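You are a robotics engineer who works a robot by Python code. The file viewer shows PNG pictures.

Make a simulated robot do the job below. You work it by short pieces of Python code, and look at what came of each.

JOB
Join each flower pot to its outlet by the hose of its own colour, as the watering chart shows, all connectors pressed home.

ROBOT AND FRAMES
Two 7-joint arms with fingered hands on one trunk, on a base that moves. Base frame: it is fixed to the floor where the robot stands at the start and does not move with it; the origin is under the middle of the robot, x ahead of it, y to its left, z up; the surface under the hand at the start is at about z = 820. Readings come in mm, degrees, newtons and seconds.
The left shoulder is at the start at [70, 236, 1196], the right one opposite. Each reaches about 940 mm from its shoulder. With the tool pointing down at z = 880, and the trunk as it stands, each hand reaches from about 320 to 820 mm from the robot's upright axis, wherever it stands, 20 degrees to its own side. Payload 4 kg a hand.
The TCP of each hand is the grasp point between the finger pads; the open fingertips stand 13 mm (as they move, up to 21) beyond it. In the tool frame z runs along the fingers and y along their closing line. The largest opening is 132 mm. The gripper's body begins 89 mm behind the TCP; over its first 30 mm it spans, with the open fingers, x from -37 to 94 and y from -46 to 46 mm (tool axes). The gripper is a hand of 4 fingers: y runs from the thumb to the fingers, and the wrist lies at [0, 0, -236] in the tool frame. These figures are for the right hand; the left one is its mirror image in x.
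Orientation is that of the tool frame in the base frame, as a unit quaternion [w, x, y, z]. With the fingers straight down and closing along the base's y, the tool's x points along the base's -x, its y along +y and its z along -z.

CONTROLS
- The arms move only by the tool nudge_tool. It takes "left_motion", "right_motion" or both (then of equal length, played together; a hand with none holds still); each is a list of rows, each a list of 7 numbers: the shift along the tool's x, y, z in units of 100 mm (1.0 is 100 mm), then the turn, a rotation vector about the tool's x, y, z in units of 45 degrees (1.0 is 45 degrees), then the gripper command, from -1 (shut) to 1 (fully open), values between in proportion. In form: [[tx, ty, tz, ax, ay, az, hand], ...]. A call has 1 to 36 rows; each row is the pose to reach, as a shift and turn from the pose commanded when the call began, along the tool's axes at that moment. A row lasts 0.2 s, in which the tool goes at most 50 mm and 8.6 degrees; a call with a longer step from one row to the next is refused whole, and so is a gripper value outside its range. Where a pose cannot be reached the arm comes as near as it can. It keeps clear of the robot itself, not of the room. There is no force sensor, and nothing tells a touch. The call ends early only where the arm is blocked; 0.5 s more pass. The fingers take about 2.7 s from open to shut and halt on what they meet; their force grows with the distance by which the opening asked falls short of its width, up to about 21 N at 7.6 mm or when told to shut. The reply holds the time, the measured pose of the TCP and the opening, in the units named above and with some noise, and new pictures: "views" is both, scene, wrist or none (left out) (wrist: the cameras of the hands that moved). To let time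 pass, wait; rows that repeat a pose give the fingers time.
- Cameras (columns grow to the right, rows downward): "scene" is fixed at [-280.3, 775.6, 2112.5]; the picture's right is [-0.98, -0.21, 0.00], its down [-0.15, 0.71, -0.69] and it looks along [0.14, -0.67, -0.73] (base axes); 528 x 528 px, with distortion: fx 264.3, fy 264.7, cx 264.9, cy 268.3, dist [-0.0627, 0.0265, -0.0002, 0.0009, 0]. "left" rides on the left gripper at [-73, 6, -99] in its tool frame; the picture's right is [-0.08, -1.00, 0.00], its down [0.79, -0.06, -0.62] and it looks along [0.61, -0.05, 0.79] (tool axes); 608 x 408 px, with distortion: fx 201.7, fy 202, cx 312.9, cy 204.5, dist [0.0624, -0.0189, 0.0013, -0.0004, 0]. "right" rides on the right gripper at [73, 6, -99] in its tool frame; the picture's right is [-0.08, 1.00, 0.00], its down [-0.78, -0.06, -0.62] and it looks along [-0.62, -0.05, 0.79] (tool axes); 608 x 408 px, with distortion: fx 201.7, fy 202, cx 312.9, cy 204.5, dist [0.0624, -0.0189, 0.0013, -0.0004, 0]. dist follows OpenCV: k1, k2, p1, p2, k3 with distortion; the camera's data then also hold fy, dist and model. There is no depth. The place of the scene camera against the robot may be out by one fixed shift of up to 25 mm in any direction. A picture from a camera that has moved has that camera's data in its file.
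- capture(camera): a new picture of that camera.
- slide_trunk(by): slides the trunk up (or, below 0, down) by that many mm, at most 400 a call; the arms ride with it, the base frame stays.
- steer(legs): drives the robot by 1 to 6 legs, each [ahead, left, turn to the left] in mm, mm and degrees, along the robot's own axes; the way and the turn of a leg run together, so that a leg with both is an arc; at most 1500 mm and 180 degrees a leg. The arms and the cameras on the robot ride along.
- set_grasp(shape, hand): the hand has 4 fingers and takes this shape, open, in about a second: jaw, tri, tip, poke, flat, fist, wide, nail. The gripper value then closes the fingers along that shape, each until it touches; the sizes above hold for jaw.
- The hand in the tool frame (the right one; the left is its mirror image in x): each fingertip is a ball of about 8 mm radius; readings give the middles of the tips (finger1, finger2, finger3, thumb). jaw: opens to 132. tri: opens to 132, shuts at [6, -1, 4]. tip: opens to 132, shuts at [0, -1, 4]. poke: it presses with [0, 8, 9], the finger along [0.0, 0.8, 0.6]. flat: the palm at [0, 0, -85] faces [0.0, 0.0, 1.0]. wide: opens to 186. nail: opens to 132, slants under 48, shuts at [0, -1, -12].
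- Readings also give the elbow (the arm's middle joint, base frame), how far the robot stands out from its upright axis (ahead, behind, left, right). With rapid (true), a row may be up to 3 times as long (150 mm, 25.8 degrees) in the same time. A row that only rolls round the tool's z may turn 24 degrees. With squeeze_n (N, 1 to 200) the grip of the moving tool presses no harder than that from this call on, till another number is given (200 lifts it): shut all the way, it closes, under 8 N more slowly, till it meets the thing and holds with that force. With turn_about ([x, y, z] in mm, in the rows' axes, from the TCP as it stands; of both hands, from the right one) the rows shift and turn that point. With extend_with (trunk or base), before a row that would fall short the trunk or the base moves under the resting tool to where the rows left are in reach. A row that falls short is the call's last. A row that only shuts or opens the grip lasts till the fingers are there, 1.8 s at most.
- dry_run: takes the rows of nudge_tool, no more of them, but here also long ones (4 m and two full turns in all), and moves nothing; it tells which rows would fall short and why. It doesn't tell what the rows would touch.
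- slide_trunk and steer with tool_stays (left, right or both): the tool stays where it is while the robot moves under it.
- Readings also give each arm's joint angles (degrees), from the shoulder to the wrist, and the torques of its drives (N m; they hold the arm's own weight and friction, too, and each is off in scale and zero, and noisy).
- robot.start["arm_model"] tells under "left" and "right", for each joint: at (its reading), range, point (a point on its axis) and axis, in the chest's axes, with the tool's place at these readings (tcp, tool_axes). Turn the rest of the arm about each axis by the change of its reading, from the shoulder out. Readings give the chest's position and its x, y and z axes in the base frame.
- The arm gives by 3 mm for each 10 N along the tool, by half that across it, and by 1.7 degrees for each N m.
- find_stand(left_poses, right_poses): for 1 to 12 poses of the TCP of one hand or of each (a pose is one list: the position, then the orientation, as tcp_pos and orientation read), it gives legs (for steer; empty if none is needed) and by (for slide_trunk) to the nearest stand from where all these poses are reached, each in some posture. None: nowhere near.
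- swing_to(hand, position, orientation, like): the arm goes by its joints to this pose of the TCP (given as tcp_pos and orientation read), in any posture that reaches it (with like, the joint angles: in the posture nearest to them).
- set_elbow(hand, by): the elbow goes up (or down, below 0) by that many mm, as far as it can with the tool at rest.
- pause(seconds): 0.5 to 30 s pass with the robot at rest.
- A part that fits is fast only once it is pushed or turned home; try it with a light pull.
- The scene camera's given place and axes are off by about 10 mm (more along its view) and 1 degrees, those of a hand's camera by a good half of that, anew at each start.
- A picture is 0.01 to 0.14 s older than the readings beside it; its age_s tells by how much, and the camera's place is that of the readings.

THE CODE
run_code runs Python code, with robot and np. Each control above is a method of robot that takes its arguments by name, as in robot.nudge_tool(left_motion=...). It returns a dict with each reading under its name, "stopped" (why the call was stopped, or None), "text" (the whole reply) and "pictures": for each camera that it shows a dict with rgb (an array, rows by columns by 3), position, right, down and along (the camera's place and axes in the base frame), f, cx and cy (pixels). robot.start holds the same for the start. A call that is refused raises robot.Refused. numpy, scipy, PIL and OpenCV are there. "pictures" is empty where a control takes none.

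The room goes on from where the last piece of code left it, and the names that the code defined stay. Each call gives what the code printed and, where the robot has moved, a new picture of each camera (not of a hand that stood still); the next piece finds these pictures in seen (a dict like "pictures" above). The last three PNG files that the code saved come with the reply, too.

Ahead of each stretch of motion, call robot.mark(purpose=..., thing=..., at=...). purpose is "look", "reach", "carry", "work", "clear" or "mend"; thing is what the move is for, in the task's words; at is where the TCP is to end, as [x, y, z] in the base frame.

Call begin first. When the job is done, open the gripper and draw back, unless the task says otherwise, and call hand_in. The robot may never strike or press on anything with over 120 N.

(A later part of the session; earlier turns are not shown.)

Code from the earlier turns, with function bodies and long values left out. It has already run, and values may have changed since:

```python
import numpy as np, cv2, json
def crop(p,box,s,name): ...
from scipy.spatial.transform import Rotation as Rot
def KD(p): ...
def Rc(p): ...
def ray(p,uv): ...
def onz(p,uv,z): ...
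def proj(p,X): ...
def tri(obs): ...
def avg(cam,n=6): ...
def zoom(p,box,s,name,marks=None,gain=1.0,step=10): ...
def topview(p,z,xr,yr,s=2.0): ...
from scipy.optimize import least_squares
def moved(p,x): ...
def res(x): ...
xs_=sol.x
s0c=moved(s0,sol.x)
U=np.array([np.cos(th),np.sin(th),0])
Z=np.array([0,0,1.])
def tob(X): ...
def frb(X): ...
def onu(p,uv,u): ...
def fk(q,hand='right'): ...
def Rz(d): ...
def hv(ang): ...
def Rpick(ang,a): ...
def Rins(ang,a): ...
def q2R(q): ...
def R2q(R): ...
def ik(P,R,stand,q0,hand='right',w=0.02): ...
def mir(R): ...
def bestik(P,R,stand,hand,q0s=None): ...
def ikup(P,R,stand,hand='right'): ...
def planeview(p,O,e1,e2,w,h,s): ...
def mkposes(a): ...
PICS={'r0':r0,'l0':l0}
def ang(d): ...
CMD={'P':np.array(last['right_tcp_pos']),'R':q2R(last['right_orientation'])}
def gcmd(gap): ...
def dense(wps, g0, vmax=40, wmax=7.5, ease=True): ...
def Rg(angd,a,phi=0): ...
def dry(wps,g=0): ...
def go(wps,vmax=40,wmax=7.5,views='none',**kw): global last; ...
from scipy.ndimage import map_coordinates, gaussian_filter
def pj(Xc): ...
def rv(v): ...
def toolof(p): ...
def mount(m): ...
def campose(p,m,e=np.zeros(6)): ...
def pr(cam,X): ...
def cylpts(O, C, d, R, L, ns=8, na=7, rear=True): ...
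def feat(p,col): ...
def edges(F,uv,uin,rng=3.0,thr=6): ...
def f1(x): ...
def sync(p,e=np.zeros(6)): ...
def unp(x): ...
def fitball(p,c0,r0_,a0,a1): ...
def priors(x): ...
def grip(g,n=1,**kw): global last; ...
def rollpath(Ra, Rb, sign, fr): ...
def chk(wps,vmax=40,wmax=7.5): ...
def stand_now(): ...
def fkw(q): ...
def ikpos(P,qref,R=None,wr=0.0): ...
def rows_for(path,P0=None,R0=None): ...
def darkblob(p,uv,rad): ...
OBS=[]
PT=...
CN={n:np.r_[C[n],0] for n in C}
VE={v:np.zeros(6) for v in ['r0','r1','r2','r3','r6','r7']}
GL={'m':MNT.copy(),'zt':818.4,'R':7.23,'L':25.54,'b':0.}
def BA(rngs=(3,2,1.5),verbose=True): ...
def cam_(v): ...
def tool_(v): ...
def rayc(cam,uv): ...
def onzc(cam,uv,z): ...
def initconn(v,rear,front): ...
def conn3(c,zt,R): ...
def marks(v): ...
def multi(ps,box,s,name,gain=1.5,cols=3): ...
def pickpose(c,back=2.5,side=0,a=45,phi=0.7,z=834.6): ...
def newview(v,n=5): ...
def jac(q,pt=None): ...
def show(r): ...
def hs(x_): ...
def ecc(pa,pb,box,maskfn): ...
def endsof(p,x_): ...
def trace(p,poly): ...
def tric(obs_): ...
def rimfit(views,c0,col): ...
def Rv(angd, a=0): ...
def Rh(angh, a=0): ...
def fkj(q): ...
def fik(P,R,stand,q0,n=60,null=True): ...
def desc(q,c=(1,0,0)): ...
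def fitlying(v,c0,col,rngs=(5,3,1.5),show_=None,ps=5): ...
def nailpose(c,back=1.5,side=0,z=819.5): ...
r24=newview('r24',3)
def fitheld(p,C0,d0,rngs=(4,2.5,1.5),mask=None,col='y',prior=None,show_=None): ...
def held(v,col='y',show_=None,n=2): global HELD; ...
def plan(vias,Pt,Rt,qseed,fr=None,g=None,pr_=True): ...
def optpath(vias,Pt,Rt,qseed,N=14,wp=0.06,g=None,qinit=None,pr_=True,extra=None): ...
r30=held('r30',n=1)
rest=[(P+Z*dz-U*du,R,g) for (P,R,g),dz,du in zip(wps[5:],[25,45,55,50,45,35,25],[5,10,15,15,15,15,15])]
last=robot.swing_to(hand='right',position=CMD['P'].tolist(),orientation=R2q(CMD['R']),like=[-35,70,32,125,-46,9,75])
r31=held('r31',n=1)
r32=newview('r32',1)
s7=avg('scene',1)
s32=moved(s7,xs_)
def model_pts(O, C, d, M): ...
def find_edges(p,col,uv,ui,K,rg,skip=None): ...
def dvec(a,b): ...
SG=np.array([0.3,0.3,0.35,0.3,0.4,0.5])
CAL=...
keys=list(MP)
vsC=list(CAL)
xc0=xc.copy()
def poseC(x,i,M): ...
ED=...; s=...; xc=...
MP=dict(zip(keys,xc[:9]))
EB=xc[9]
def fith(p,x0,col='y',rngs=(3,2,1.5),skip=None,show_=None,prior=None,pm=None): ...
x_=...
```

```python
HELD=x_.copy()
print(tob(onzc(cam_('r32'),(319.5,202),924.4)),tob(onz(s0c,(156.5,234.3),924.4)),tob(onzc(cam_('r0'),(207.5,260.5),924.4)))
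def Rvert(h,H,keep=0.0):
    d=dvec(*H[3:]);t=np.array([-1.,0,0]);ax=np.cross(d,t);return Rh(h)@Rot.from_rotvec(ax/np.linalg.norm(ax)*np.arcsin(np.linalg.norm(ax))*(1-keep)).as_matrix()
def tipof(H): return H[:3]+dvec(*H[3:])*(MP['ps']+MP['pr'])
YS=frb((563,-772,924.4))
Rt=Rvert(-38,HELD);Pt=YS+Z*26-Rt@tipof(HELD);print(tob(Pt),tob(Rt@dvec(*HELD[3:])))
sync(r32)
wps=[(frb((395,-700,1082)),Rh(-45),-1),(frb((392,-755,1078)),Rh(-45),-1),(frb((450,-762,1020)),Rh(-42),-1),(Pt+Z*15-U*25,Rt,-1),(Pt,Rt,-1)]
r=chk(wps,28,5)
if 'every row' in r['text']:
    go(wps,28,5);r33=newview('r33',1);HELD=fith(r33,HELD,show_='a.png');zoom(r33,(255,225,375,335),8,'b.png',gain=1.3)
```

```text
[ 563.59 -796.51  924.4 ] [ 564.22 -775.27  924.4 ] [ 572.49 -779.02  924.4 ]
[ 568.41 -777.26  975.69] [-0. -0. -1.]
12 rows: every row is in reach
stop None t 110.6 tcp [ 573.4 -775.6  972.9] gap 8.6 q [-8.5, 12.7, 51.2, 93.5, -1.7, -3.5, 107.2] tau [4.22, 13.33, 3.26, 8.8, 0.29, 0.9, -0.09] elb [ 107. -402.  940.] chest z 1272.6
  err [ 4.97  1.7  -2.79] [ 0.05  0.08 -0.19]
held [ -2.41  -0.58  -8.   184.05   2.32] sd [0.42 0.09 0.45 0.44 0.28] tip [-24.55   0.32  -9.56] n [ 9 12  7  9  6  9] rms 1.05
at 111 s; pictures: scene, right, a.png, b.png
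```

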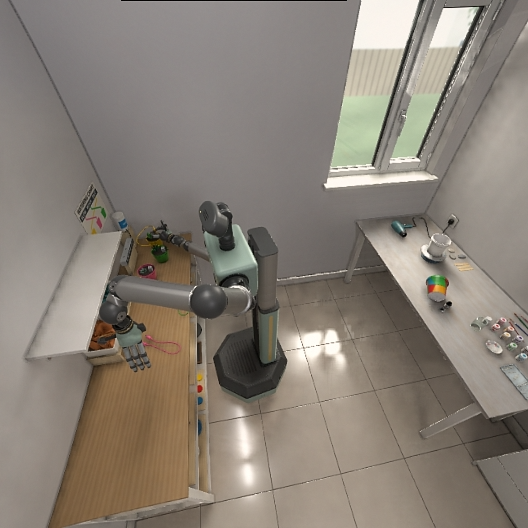

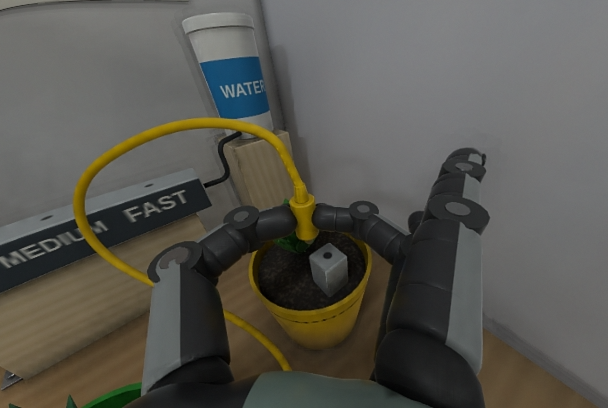

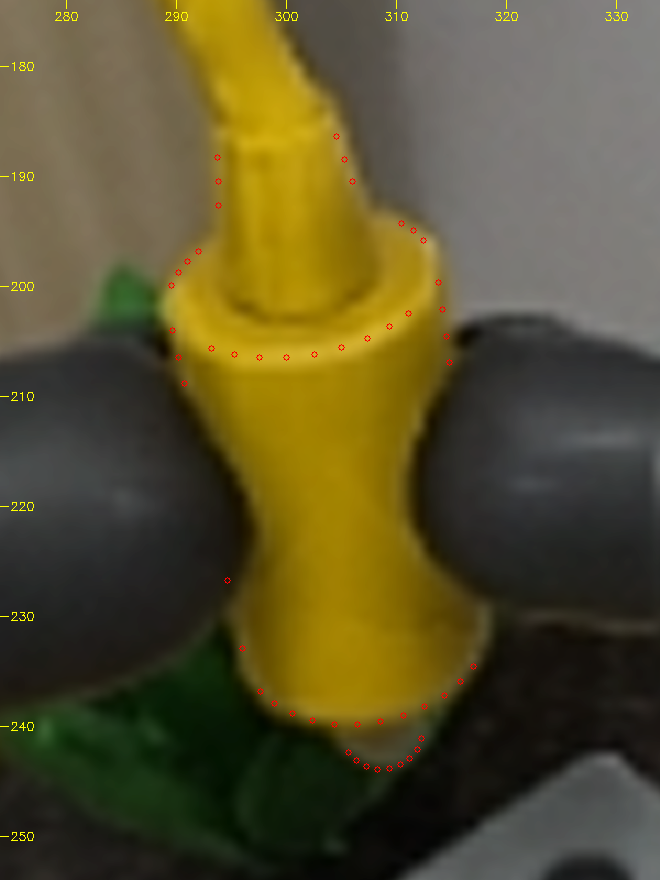

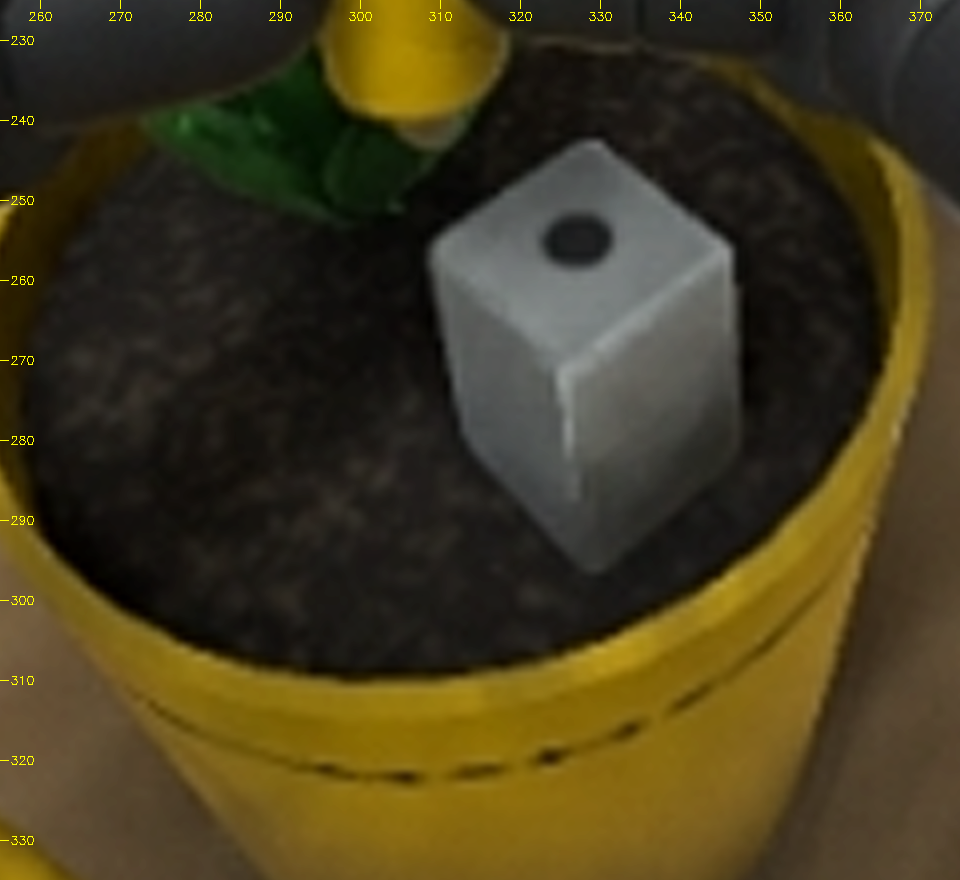

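```python
PM={'a':20.0,'zs':924.4,'Ri':41.5,'zr':905.5,'ou':-17.5,'ov':-2.0,'rh':3.3}
def pot_pts(O,c,M):
    # c: hole u,v, socket yaw, rim centre u,v
    H=frb([c[0],c[1],M['zs']]);P=[];I=[];K=[];a=M['a']/2
    for k in range(4):
        n=hv(c[2]+90*k);t=hv(c[2]+90*k+90);facing=(O-(H+n*a))@n>0
        if not facing:
            for f in np.linspace(-0.7,0.7,6): P.append(H+n*a+t*a*f);I.append(P[-1]-n);K.append(0)
        n2=t;f2=(O-(H+n2*a))@n2>0
        if facing!=f2:
            for dz in (3,6,9,12): P.append(H+(n+t)*(a-0.15)-Z*dz);w=np.cross(Z,P[-1]-O);w/=np.linalg.norm(w);I.append(P[-1]-w*np.sign(w@(n+t)));K.append(0)
    for an in np.arange(0,360,30): P.append(H+hv(an)*M['rh']);I.append(H);K.append(1)
    Cn=frb([c[3],c[4],M['zr']]);a0=ang(O-Cn)
    for an in np.linspace(-75,75,26): P.append(Cn+hv(a0+an)*M['Ri']);I.append(P[-1]+hv(a0+an));K.append(2)
    return np.array(P),np.array(I),np.array(K)
def pot_edges(v,cam,c,M,rg,skip=None):
    p=PICS[v];im=p['rgb'].astype(float);P,I,K=pot_pts(cam[0],c,M);uv=pr(cam,P);ui=pr(cam,I);n=uv-ui;n/=np.linalg.norm(n,axis=1,keepdims=True)
    e=uv.copy();ok=np.zeros(len(K),bool)
    for k,F,th in [(0,im.min(2),10),(1,-im.mean(2),10),(2,-im.max(2)*-1,14)]:
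        m_=K==k;e[m_],_,ok[m_]=edges(F,uv[m_],uv[m_]-n[m_],min(rg,2.5) if k==1 else rg,th)
    ok&=(uv>3).all(1)&(uv<[604,404]).all(1)
    if skip: ok&=~skip(uv,K)
    return e,n,ok,K,P
def potBA(items,rngs=(3,2,1.5),freeM=True,show_=None):
    # items: (view,pot,skip); refines POT, PM and the views' pose errors
    vs=sorted({i[0] for i in items});ps=sorted({i[1] for i in items});ks=list(PM)
    x0=np.r_[[PM[k] for k in ks],np.ravel([POT[n] for n in ps]),np.ravel([VE[v] for v in vs])];x=x0.copy()
    def un(x): k=len(ks);return dict(zip(ks,x)),{n:x[k+5*i:k+5*i+5] for i,n in enumerate(ps)},{v:x[k+5*len(ps)+6*i:][:6] for i,v in enumerate(vs)}
    for rg in rngs:
        M,C_,E_=un(x);ED=[];O0={}
        for v,n,sk in items: cam=campose(PICS[v],GL['m'],E_[v]);O0[v]=cam[0];ED.append(pot_edges(v,cam,C_[n],M,rg,sk))
        def f(x):
            M,C_,E_=un(x);cm={v:campose(PICS[v],GL['m'],E_[v]) for v in vs}
            r=[(x[:7]-x0[:7])/(np.array([2,3,3,3,9,9,1]) if freeM else 0.003)]+[E_[v]/[.6,.6,.6,.15,.15,.15] for v in vs]
            for n in ps: c=C_[n];r+=[(c-un(x0)[1][n])/30]
            for (v,n,sk),(e,nn,ok,K,_) in zip(items,ED):
                P=pot_pts(O0[v],C_[n],M)[0]
                r.append((((pr(cm[v],P)-e)*nn).sum(1)[ok]/0.35) if len(P)==len(e) else np.zeros(ok.sum()))
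            for v,n,uv,sg in OBS:
                if v in vs and n in('slow','med','fast'): r.append((pr(cm[v],PT[n])[0]-uv)/0.6)
            return np.concatenate(r)
        s=least_squares(f,x,loss='soft_l1',max_nfev=15,x_scale='jac');x=s.x
    M,C_,E_=un(x);PM.update(M);POT.update(C_);VE.update(E_);sd=un(np.sqrt(np.diag(np.linalg.inv(s.jac.T@s.jac))))
    print({k:(round(float(M[k]),2),round(float(sd[0][k]),2)) for k in ks},'rms %.2f'%np.std(s.fun));print(C_);print(E_,[int(e[2].sum()) for e in ED])
    for (v,n,sk),ed in zip(items,ED):
        if show_ and v in show_:
            uv=pr(cam_(v),pot_pts(cam_(v)[0],POT[n],PM)[0])[ed[2]];lo=uv.min(0).astype(int)-12;hi=uv.max(0).astype(int)+12;zoom(PICS[v],(lo[0],lo[1],hi[0],hi[1]),900/(hi-lo).max(),show_[v],marks=uv,gain=1.3)
h=tob(onzc(cam_('r33'),darkblob(r33,(327.2,255),6),924.4));print(h)
for v,cs in [('r33',[(309,256.5),(329,242.3),(346.7,256),(325.8,271.5)]),('r19',[(551.5,44),(573,29),(592,49.5),(571,64)])]:
    Q_=np.array([tob(onzc(cam_(v),u,924.4)) for u in cs]);print(Q_,np.linalg.norm(Q_-np.roll(Q_,1,0),axis=1))
print([tob(onzc(cam_('r33'),u,905.5)) for u in [(258,289),(305,310),(350,289),(366,260)]])
```

```text
[ 567.78 -784.22  924.4 ]
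[[ 576.17 -772.88  924.4 ]
 [ 576.94 -794.04  924.4 ]
 [ 556.98 -794.5   924.4 ]
 [ 556.96 -773.82  924.4 ]] [19.23 21.17 19.96 20.68]
[[ 586.55 -437.77  924.4 ]
 [ 588.81 -459.24  924.4 ]
 [ 568.19 -460.75  924.4 ]
 [ 566.27 -439.85  924.4 ]] [20.38 21.59 20.67 20.99]
[array([ 592.56, -731.8 ,  905.5 ]), array([ 554.58, -750.8 ,  905.5 ]), array([ 545.26, -785.5 ,  905.5 ]), array([ 555.13, -814.59,  905.5 ])]
at 111 s; pictures: none, as the robot has not moved
```

```python
POT={'p':np.array([578,-451.3,4.5,595.7,-449]),'y':np.array([567.8,-784.2,1.0,587,-779])}
OBS.append(('r33','med',darkblob(r33,(46.5,216.3),5),0.25));OBS.append(('r33','fast',darkblob(r33,(148.5,184),4),0.25));print(OBS[-2:],pr(cam_('r33'),[PT['med'],PT['fast']]))
OBS.append(('r32','pinkS',darkblob(r32,(47,374),6),0.25))
PM['a']=20.6
items=[('r7','p',None),('r14','p',None),('r19','p',None),('r1','p',None),('r32','p',None),('r33','y',None)]
potBA(items,rngs=(4,3,2,1.5),show_={'r33':'a.png','r19':'b.png','r32':'c.png'})
def rel(v,X,H): P,R=tool_(v);return tob(X-(P+R@tipof(H)))
print('hole - tip',rel('r33',frb([*POT['y'][:2],PM['zs']]),HELD))
```

```text
[('r33', 'med', array([ 46.36, 217.41]), 0.25), ('r33', 'fast', array([148.51, 185.06]), 0.25)] [[ 43.63 218.99]
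 [146.88 186.2 ]]
{'a': (20.92, 0.1), 'zs': (924.13, 0.52), 'Ri': (51.62, 0.14), 'zr': (904.48, 0.56), 'ou': (-17.5, 9.0), 'ov': (-2.0, 9.0), 'rh': (3.28, 0.06)} rms 0.81
{'p': array([ 578.31, -451.7 ,    4.23,  605.9 , -449.55]), 'y': array([ 567.11, -782.93,    1.19,  594.67, -782.32])}
{'r1': array([ 0.26, -0.05,  0.07, -0.02, -0.06,  0.1 ]), 'r14': array([ 0.53,  0.25,  0.36,  0.13, -0.05,  0.04]), 'r19': array([-0.18,  0.18, -0.35,  0.02,  0.01,  0.01]), 'r32': array([-0.46,  0.08,  0.1 ,  0.04,  0.  ,  0.21]), 'r33': array([-0.44,  0.74, -0.68,  0.06, -0.07,  0.24]), 'r7': array([-0.29, -0.79, -0.33, -0.05,  0.08, -0.04])} [58, 54, 53, 58, 36, 58]
hole - tip [  0.64 -13.94 -23.7 ]
at 111 s; pictures: b.png, c.png, a.png
```

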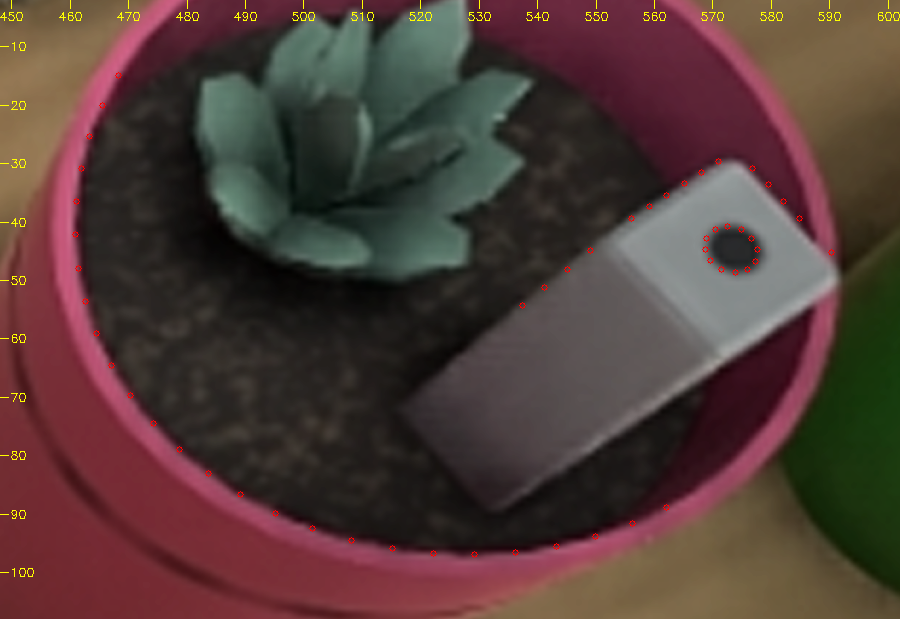

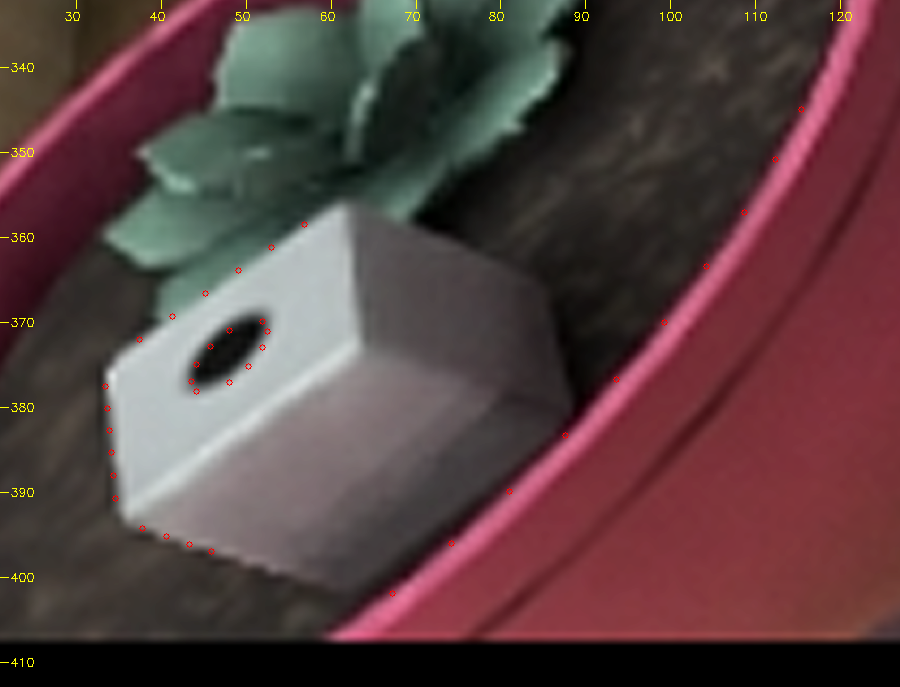

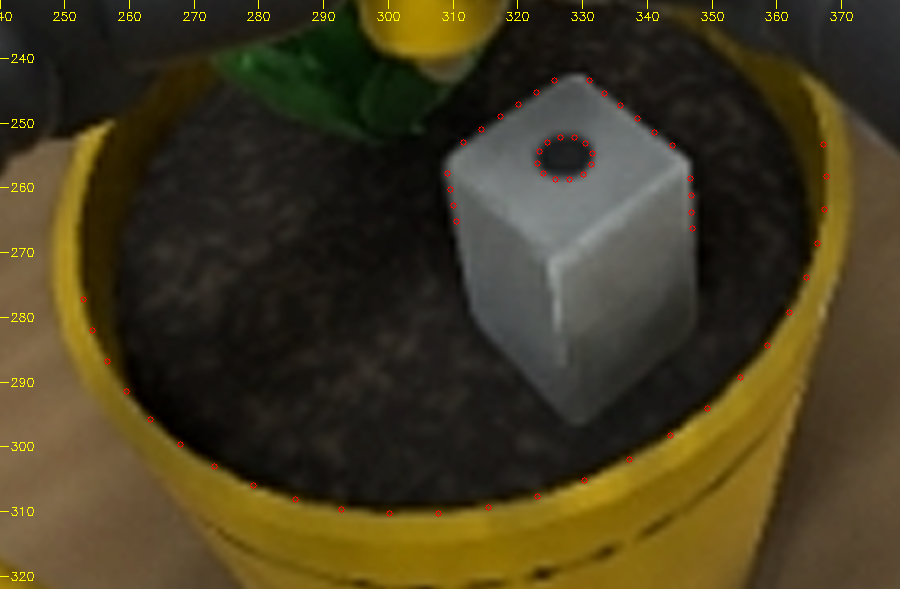

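```python
print('wall',[tob(onzc(cam_('r33'),u,820)).round() for u in [(492,331),(540,358),(600,393)]])
dP=frb(rel('r33',frb([*POT['y'][:2],PM['zs']]),HELD))+Z*9
P,R=tool_('r33');print([tob(P+dP+R@np.array(f)).round() for f in last['right_fingertips']])
zoom(r33,(470,290,608,408),6,'c.png',gain=1.5,step=20)
```

```text
wall [array([ 472., -892.,  820.]), array([ 441., -897.,  820.]), array([ 407., -901.,  820.])]
[array([ 518., -856.,  978.]), array([ 557., -790.,  957.]), array([ 530., -852.,  933.]), array([ 571., -769.,  958.])]
at 111 s; pictures: c.png
```

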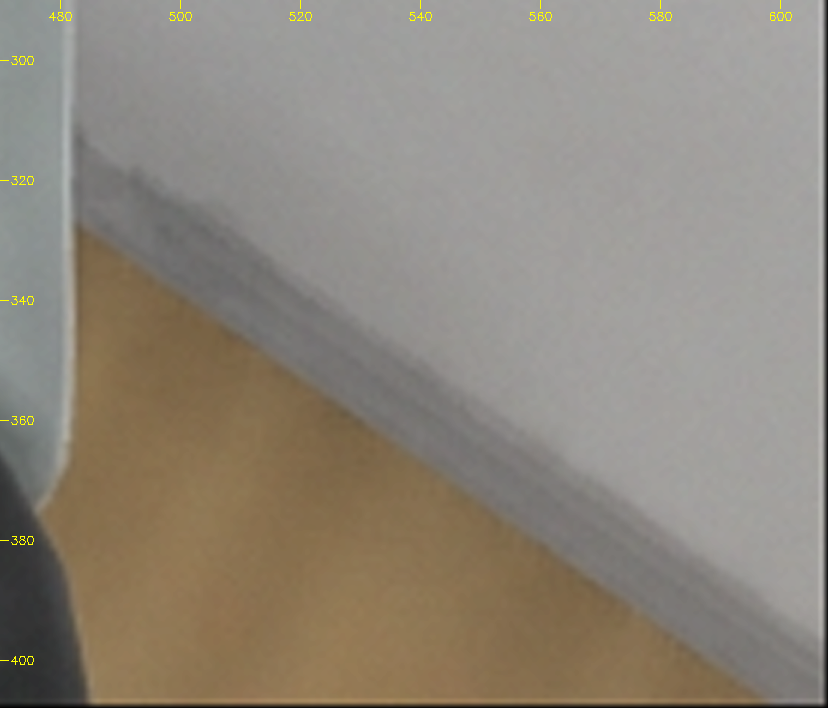

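```python
robot.mark(purpose='carry',thing='yellow hose connector to the yellow pot',at=(CMD['P']+dP).tolist())
def nudge(dP,vmax=8,R=None): return go([(CMD['P']+dP,CMD['R'] if R is None else R,CMD['g'])],vmax=vmax)
def lookpot(v,n,col,n_=1,skip=None):
    global HELD
    p=newview(v,n_);HELD=fith(p,HELD,col=col,rngs=(2,1.5),show_='a.png')
    keep=dict(POT);potBA1(v,n,skip);d=rel(v,frb([*POT[n][:2],PM['zs']]),HELD);print('hole - tip',d);return d
def potBA1(v,n,skip=None,rngs=(4,2.5,1.5)):
    x=np.zeros(6);c=POT[n];mt=mount(GL['m']);cc=pr(mt,[HELD[:3],tipof(HELD),HELD[:3]+dvec(*HELD[3:])*13])
    im=PICS[v]['rgb'].astype(float)
    def sk(uv,K):
        b=(np.linalg.norm(uv-cc[1],axis=1)<6.5)|(np.linalg.norm(uv-cc[2],axis=1)<14)|(uv[:,1]<232)
        return b|skip(uv,K) if skip else b
    for rg in rngs:
        cam=campose(PICS[v],GL['m'],x);e,nn,ok,K,P=pot_edges(v,cam,c,PM,rg,sk)
        s=least_squares(lambda x:np.r_[((pr(campose(PICS[v],GL['m'],x),P)-e)*nn).sum(1)[ok]/0.35,x/[2,2,1,.15,.15,.15]],x,loss='soft_l1');x=s.x
    VE[v]=x;print('view err',x,np.bincount(K[ok],minlength=3),'rms %.2f'%np.std(s.fun))
    mk=np.vstack([pr(cam_(v),P)[ok],pr(cam_(v),frb([*c[:2],PM['zs']])),cc[1]]);zoom(PICS[v],(250,205,375,325),8,'b.png',marks=mk,gain=1.4)
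nudge(dP);d=lookpot('r34','y','y')
```

```text
stop None t 111.7 tcp [ 571.4 -790.   957.3] gap 8.6 q [-8.2, 13.9, 51.8, 89.3, -2.3, -0.3, 107.5] tau [4.81, 15.03, 3.01, 8.69, 0.19, 0.86, -0.08] elb [ 111. -408.  939.] chest z 1272.6
  err [ 2.31  1.15 -3.69] [ 0.02  0.19 -0.12]
held [ -2.68  -0.79  -7.75 184.07   1.48] sd [0.46 0.11 0.49 0.48 0.34] tip [-24.83  -0.22  -9.32] n [8 9 7 7 6 9] rms 1.07
view err [-1.39  1.32 -0.22  0.03 -0.01  0.05] [14  7 26] rms 0.78
hole - tip [ 1.83 -1.29 -7.22]
at 112 s; pictures: scene, right, a.png, b.png
```

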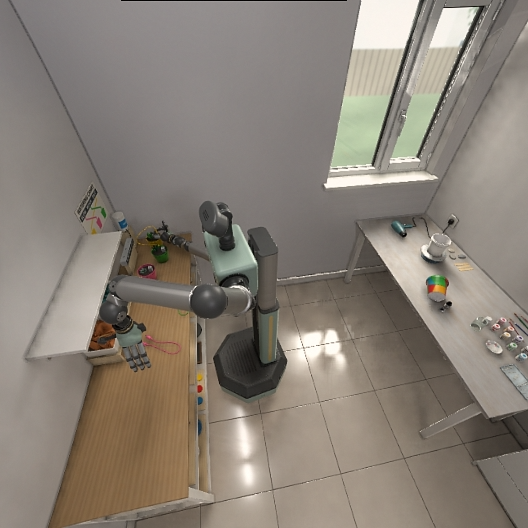

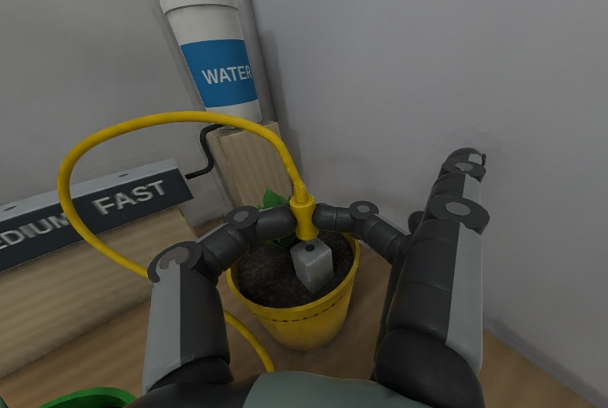

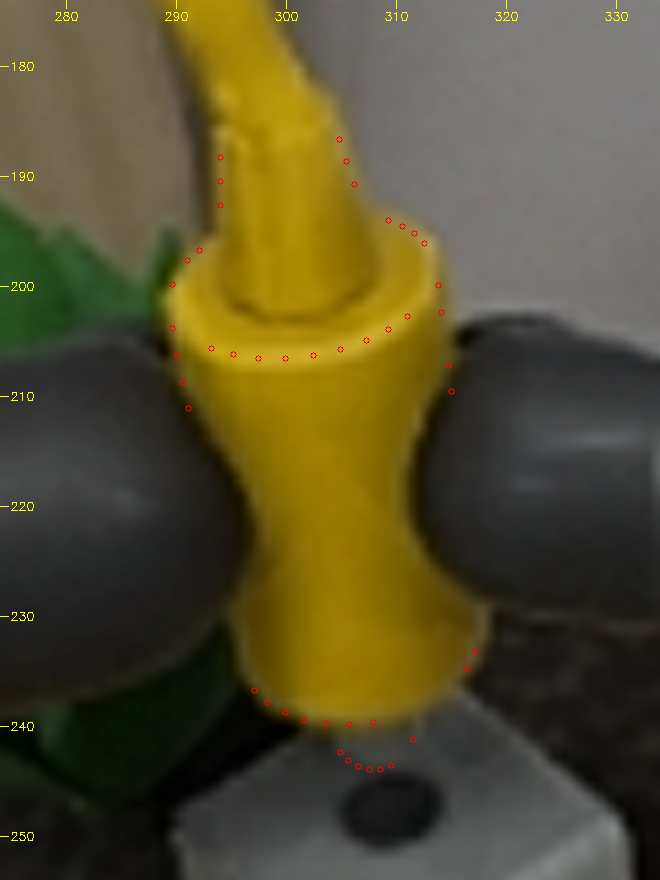

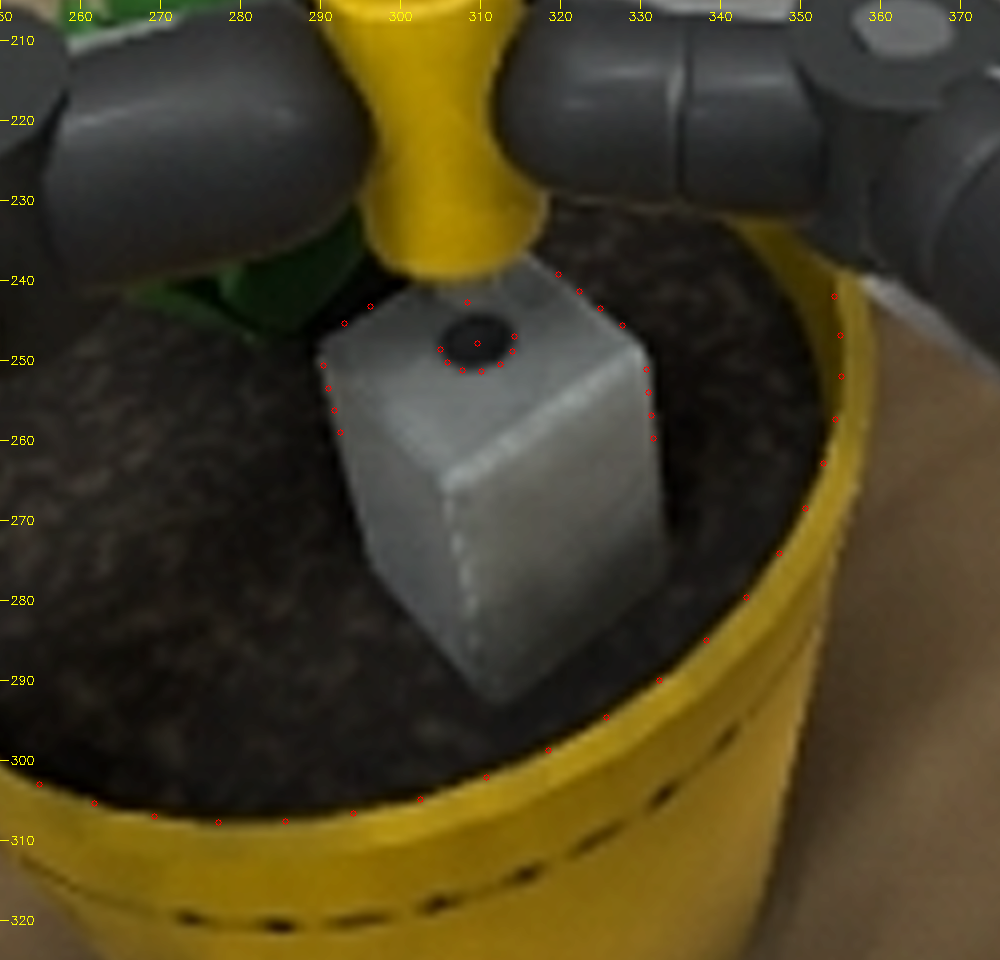

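```python
robot.mark(purpose='work',thing='press the yellow connector into the yellow pot',at=(CMD['P']+frb(d)-Z*9).tolist())
nudge(frb(d)+Z*2.2,vmax=4);d=lookpot('r35','y','y')
```

```text
stop None t 112.4 tcp [ 571.8 -789.3  952. ] gap 8.6 q [-7.9, 14.0, 51.6, 88.3, -2.3, 0.3, 107.4] tau [4.82, 14.49, 3.18, 8.92, 0.29, 0.95, -0.16] elb [ 115. -408.  942.] chest z 1272.6
  err [ 0.92  3.23 -3.96] [ 0.02  0.19 -0.12]
held [ -2.68  -0.71  -7.66 183.74   1.72] sd [0.43 0.08 0.46 0.42 0.23] tip [-24.84  -0.04  -9.11] n [8 8 7 8 6 9] rms 0.74
view err [-0.52  1.83 -0.63  0.02 -0.01  0.02] [13  4 26] rms 0.86
hole - tip [ 0.09  0.03 -3.11]
at 113 s; pictures: scene, right, a.png, b.png
```

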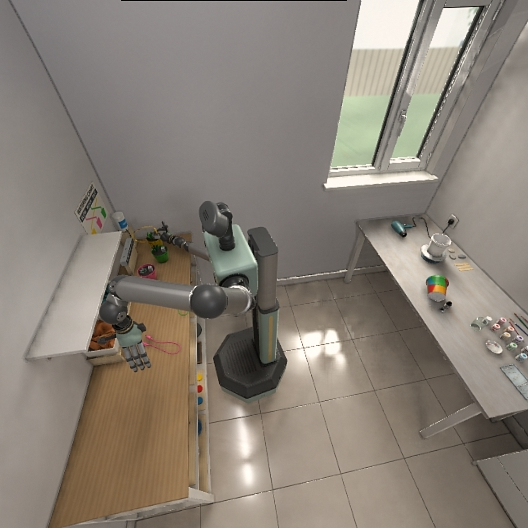

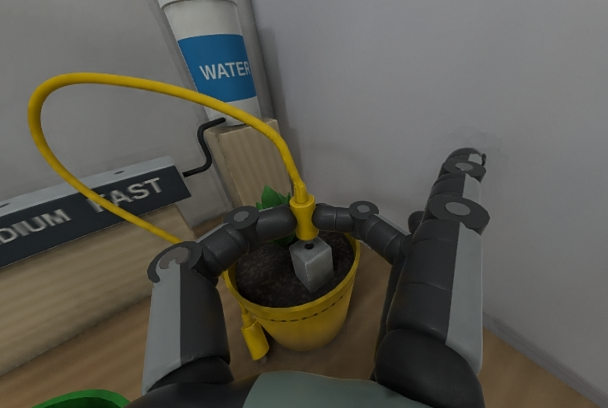

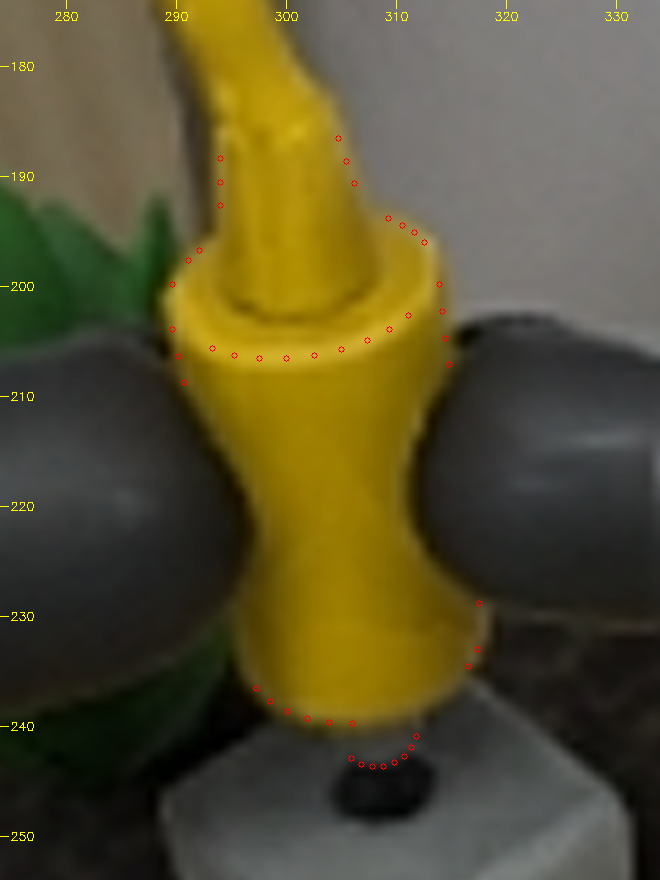

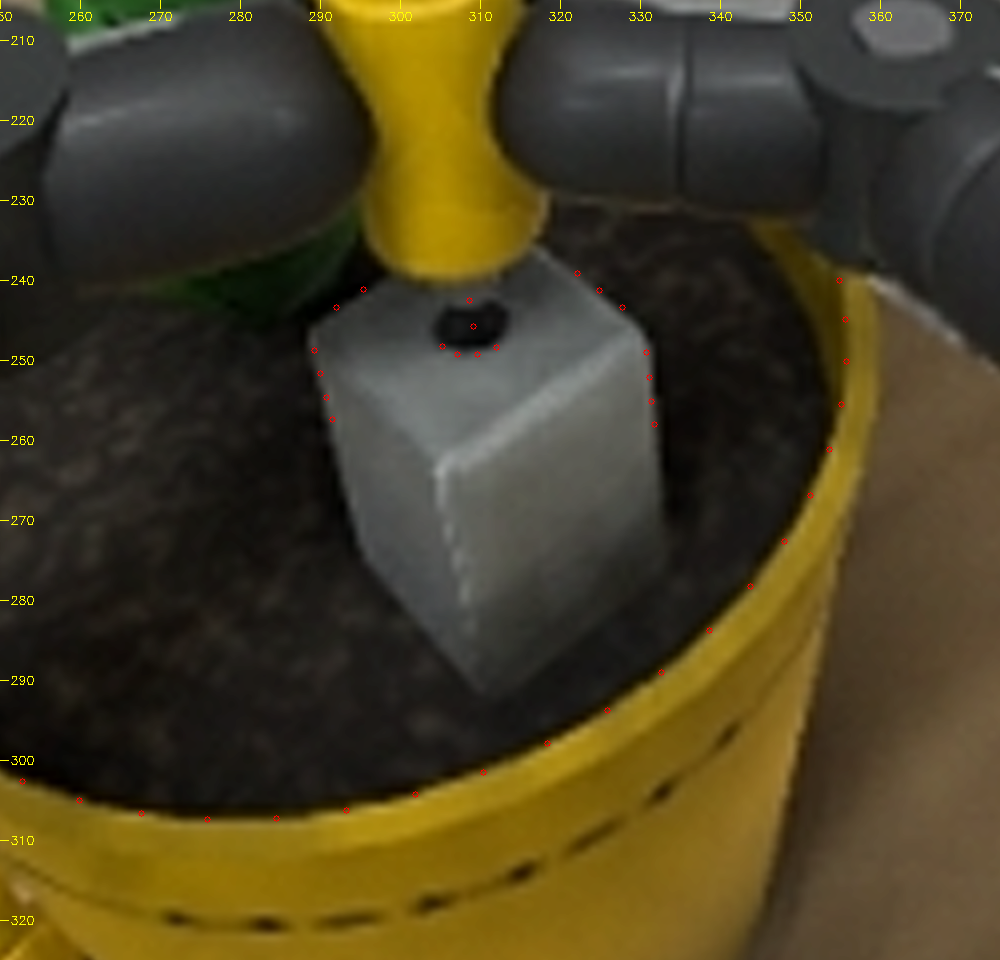

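```python
def force(r0_,r1_,pt=(-2,0,-8)):
    J=jac(np.array(r1_['right_joint angles']),pt);dt=np.array(r1_['right_joint torques'])-np.array(r0_['right_joint torques'])
    w=1/np.array([0.7,0.7,0.4,0.3,0.1,0.1,0.1]);F=np.linalg.lstsq(np.vstack([J*w[:,None],np.eye(3)*0.03]),np.r_[-dt*w,0,0,0],rcond=None)[0];print('force on hand',tob(F).round(1));return tob(F)
base=dict(last)
nudge(-Z*7.3,vmax=2.5);force(base,last);d=lookpot('r36','y','y')
```

```text
stop None t 114.0 tcp [ 571.6 -790.3  947.5] gap 8.6 q [-7.7, 14.0, 51.6, 87.2, -2.3, 1.4, 107.3] tau [4.03, 13.52, 3.49, 6.95, 0.3, 0.28, -0.14] elb [ 115. -408.  943.] chest z 1271.7
  err [ 0.71  2.23 -1.16] [-0.03 -0.06 -0.03]
force on hand [-0.7  1.8  2.9]
held [ -2.17  -0.71  -7.84 182.77   0.43] sd [0.44 0.1  0.49 0.45 0.29] tip [-24.36  -0.54  -8.92] n [10  7  8  8  6  9] rms 0.97
view err [-1.62  2.43 -0.43  0.02 -0.    0.04] [12  0 25] rms 0.73
hole - tip [ 0.43 -0.19  1.7 ]
at 114 s; pictures: scene, right, a.png, b.png
```

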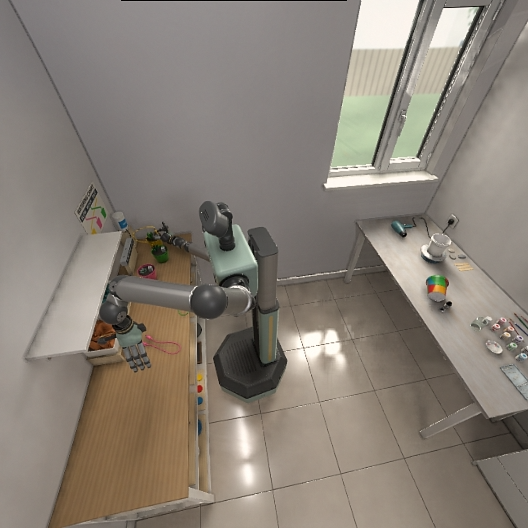

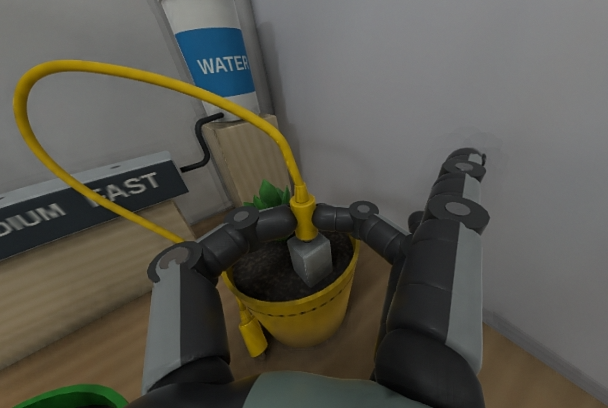

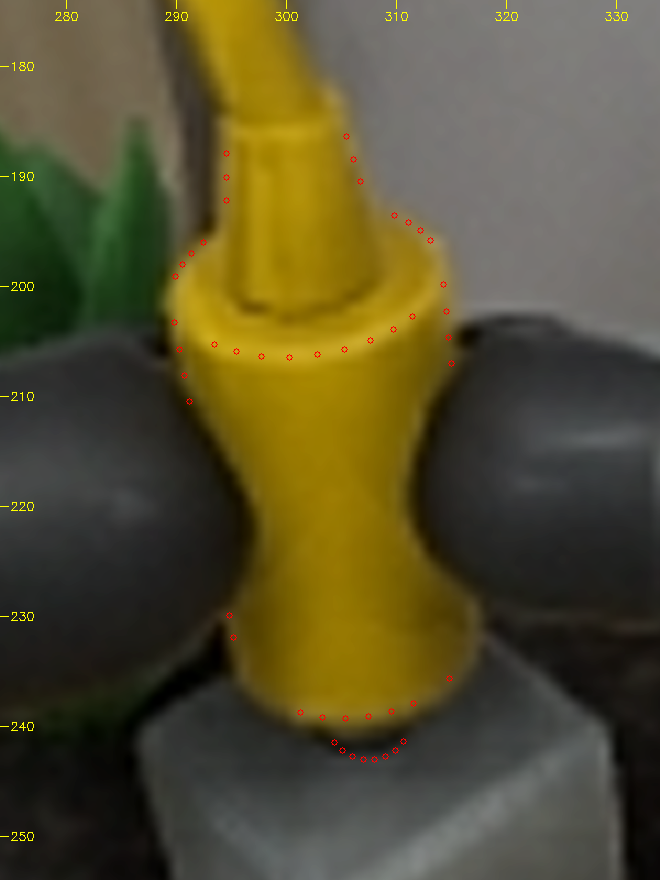

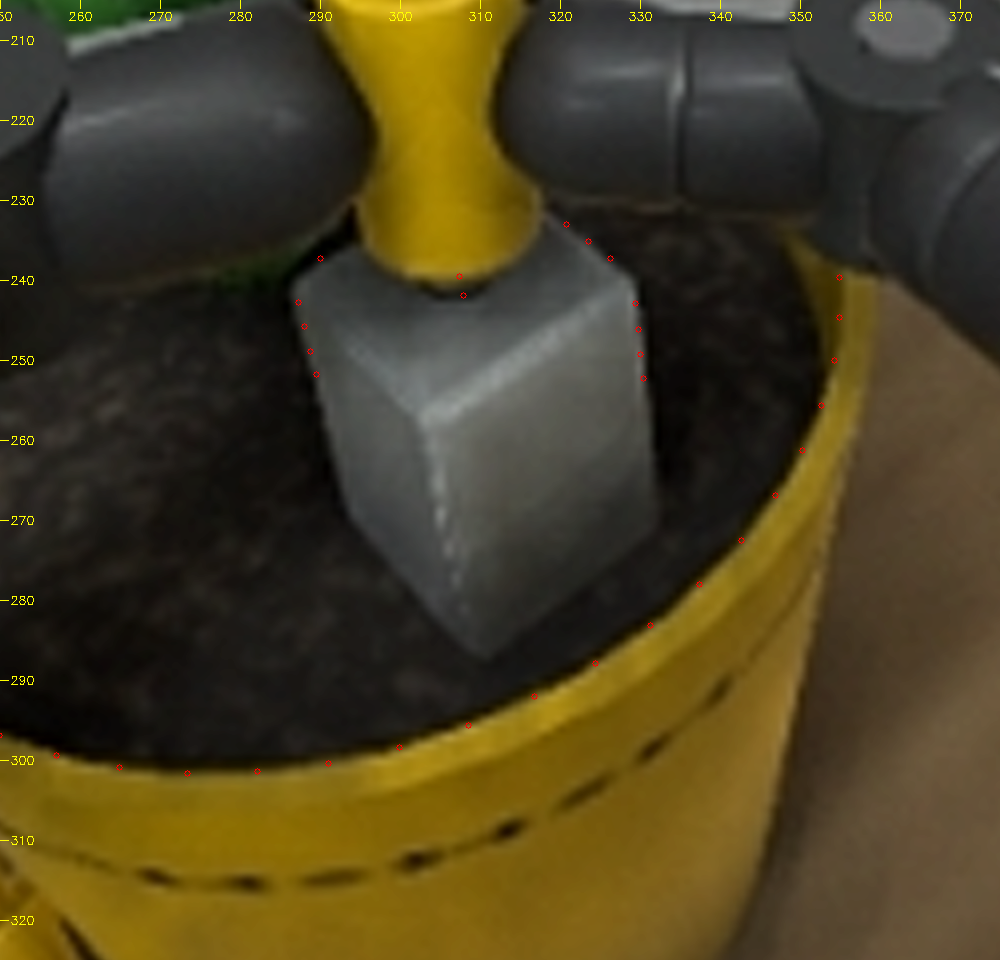

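```python
nudge(-Z*6,vmax=2);force(base,last);d=lookpot('r37','y','y')
```

```text
stop None t 114.8 tcp [ 571.8 -789.8  944.1] gap 8.6 q [-7.6, 13.9, 51.5, 86.7, -2.2, 2.1, 107.1] tau [2.75, 10.55, 2.05, 4.75, -0.05, -0.51, -0.16] elb [ 116. -407.  943.] chest z 1271.7
  err [0.91 2.69 1.44] [-0.11 -0.02  0.05]
force on hand [0.3 0.3 6.8]
held [ -3.08  -0.89  -6.01 181.76   0.76] sd [0.49 0.12 0.65 0.76 0.37] tip [-25.28  -0.6   -6.7 ] n [9 1 8 0 6 9] rms 0.70
view err [-0.76  1.4  -1.76  0.02 -0.    0.04] [10  0 23] rms 0.76
hole - tip [-1.05  0.81  5.24]
at 115 s; pictures: scene, a.png, b.png
```

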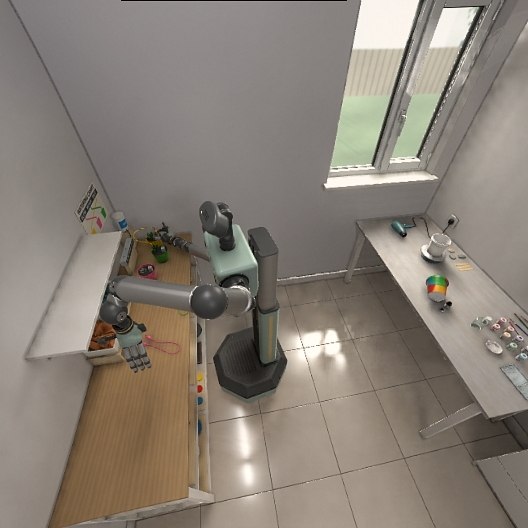

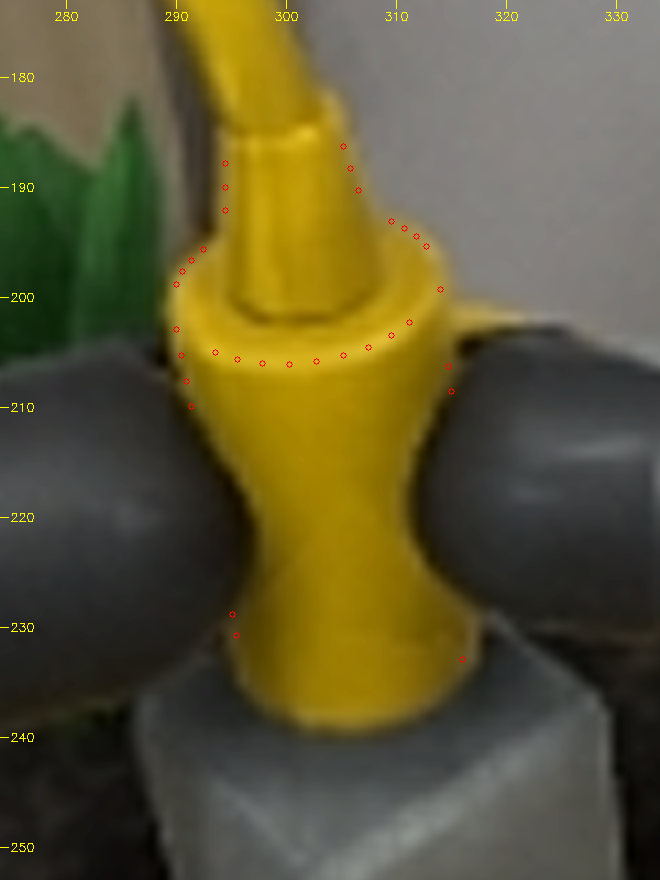

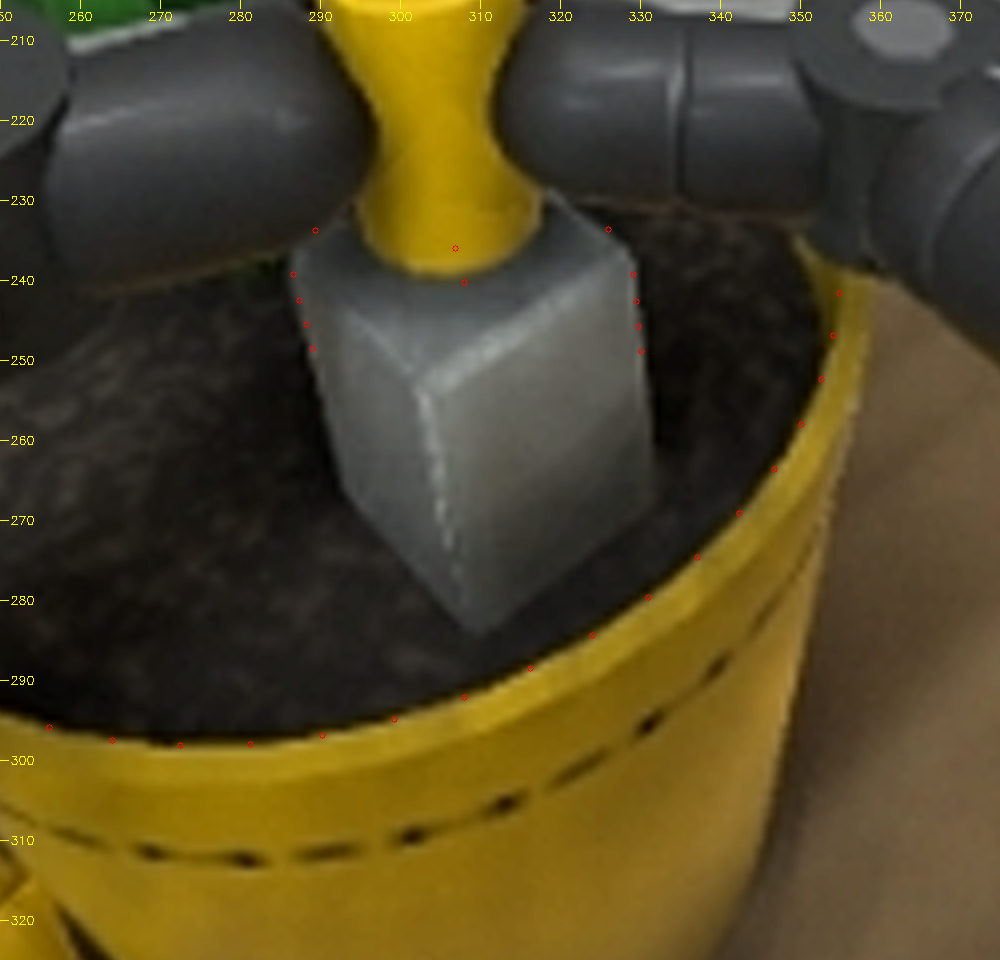

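```python
def lookin(v,n,col):
    p=newview(v,1);H=fith(p,HELD,col=col,rngs=(2,1.5),skip=lambda uv,K:K==3,prior=[0.6,1,0.6,2,2]);potBA1(v,n);d=rel(v,frb([*POT[n][:2],PM['zs']]),H);print('hole - tip',d);return d
nudge(-Z*8,vmax=2);force(base,last);d=lookin('r38','y','y')
```

```text
stop None t 115.9 tcp [ 572.6 -788.9  939.9] gap 8.5 q [-7.2, 13.9, 51.4, 85.3, -2.0, 3.4, 106.7] tau [0.42, 7.67, -0.06, 1.31, -0.88, -1.75, -0.1] elb [ 117. -405.  942.] chest z 1272.6
  err [1.71 3.54 5.24] [-0.34 -0.26 -0.04]
force on hand [-0.8 -0.5 12.9]
held [ -2.33  -0.88  -6.07 182.2    1.09] sd [0.36 0.17 0.53 0.86 0.6 ] tip [-24.52  -0.46  -6.92] n [8 0 8 0 6 9] rms 0.89
view err [-0.28  1.34 -0.55  0.01  0.01  0.01] [ 7  0 19] rms 0.68
hole - tip [-1.43  0.57  9.51]
at 116 s; pictures: scene, right, b.png
```

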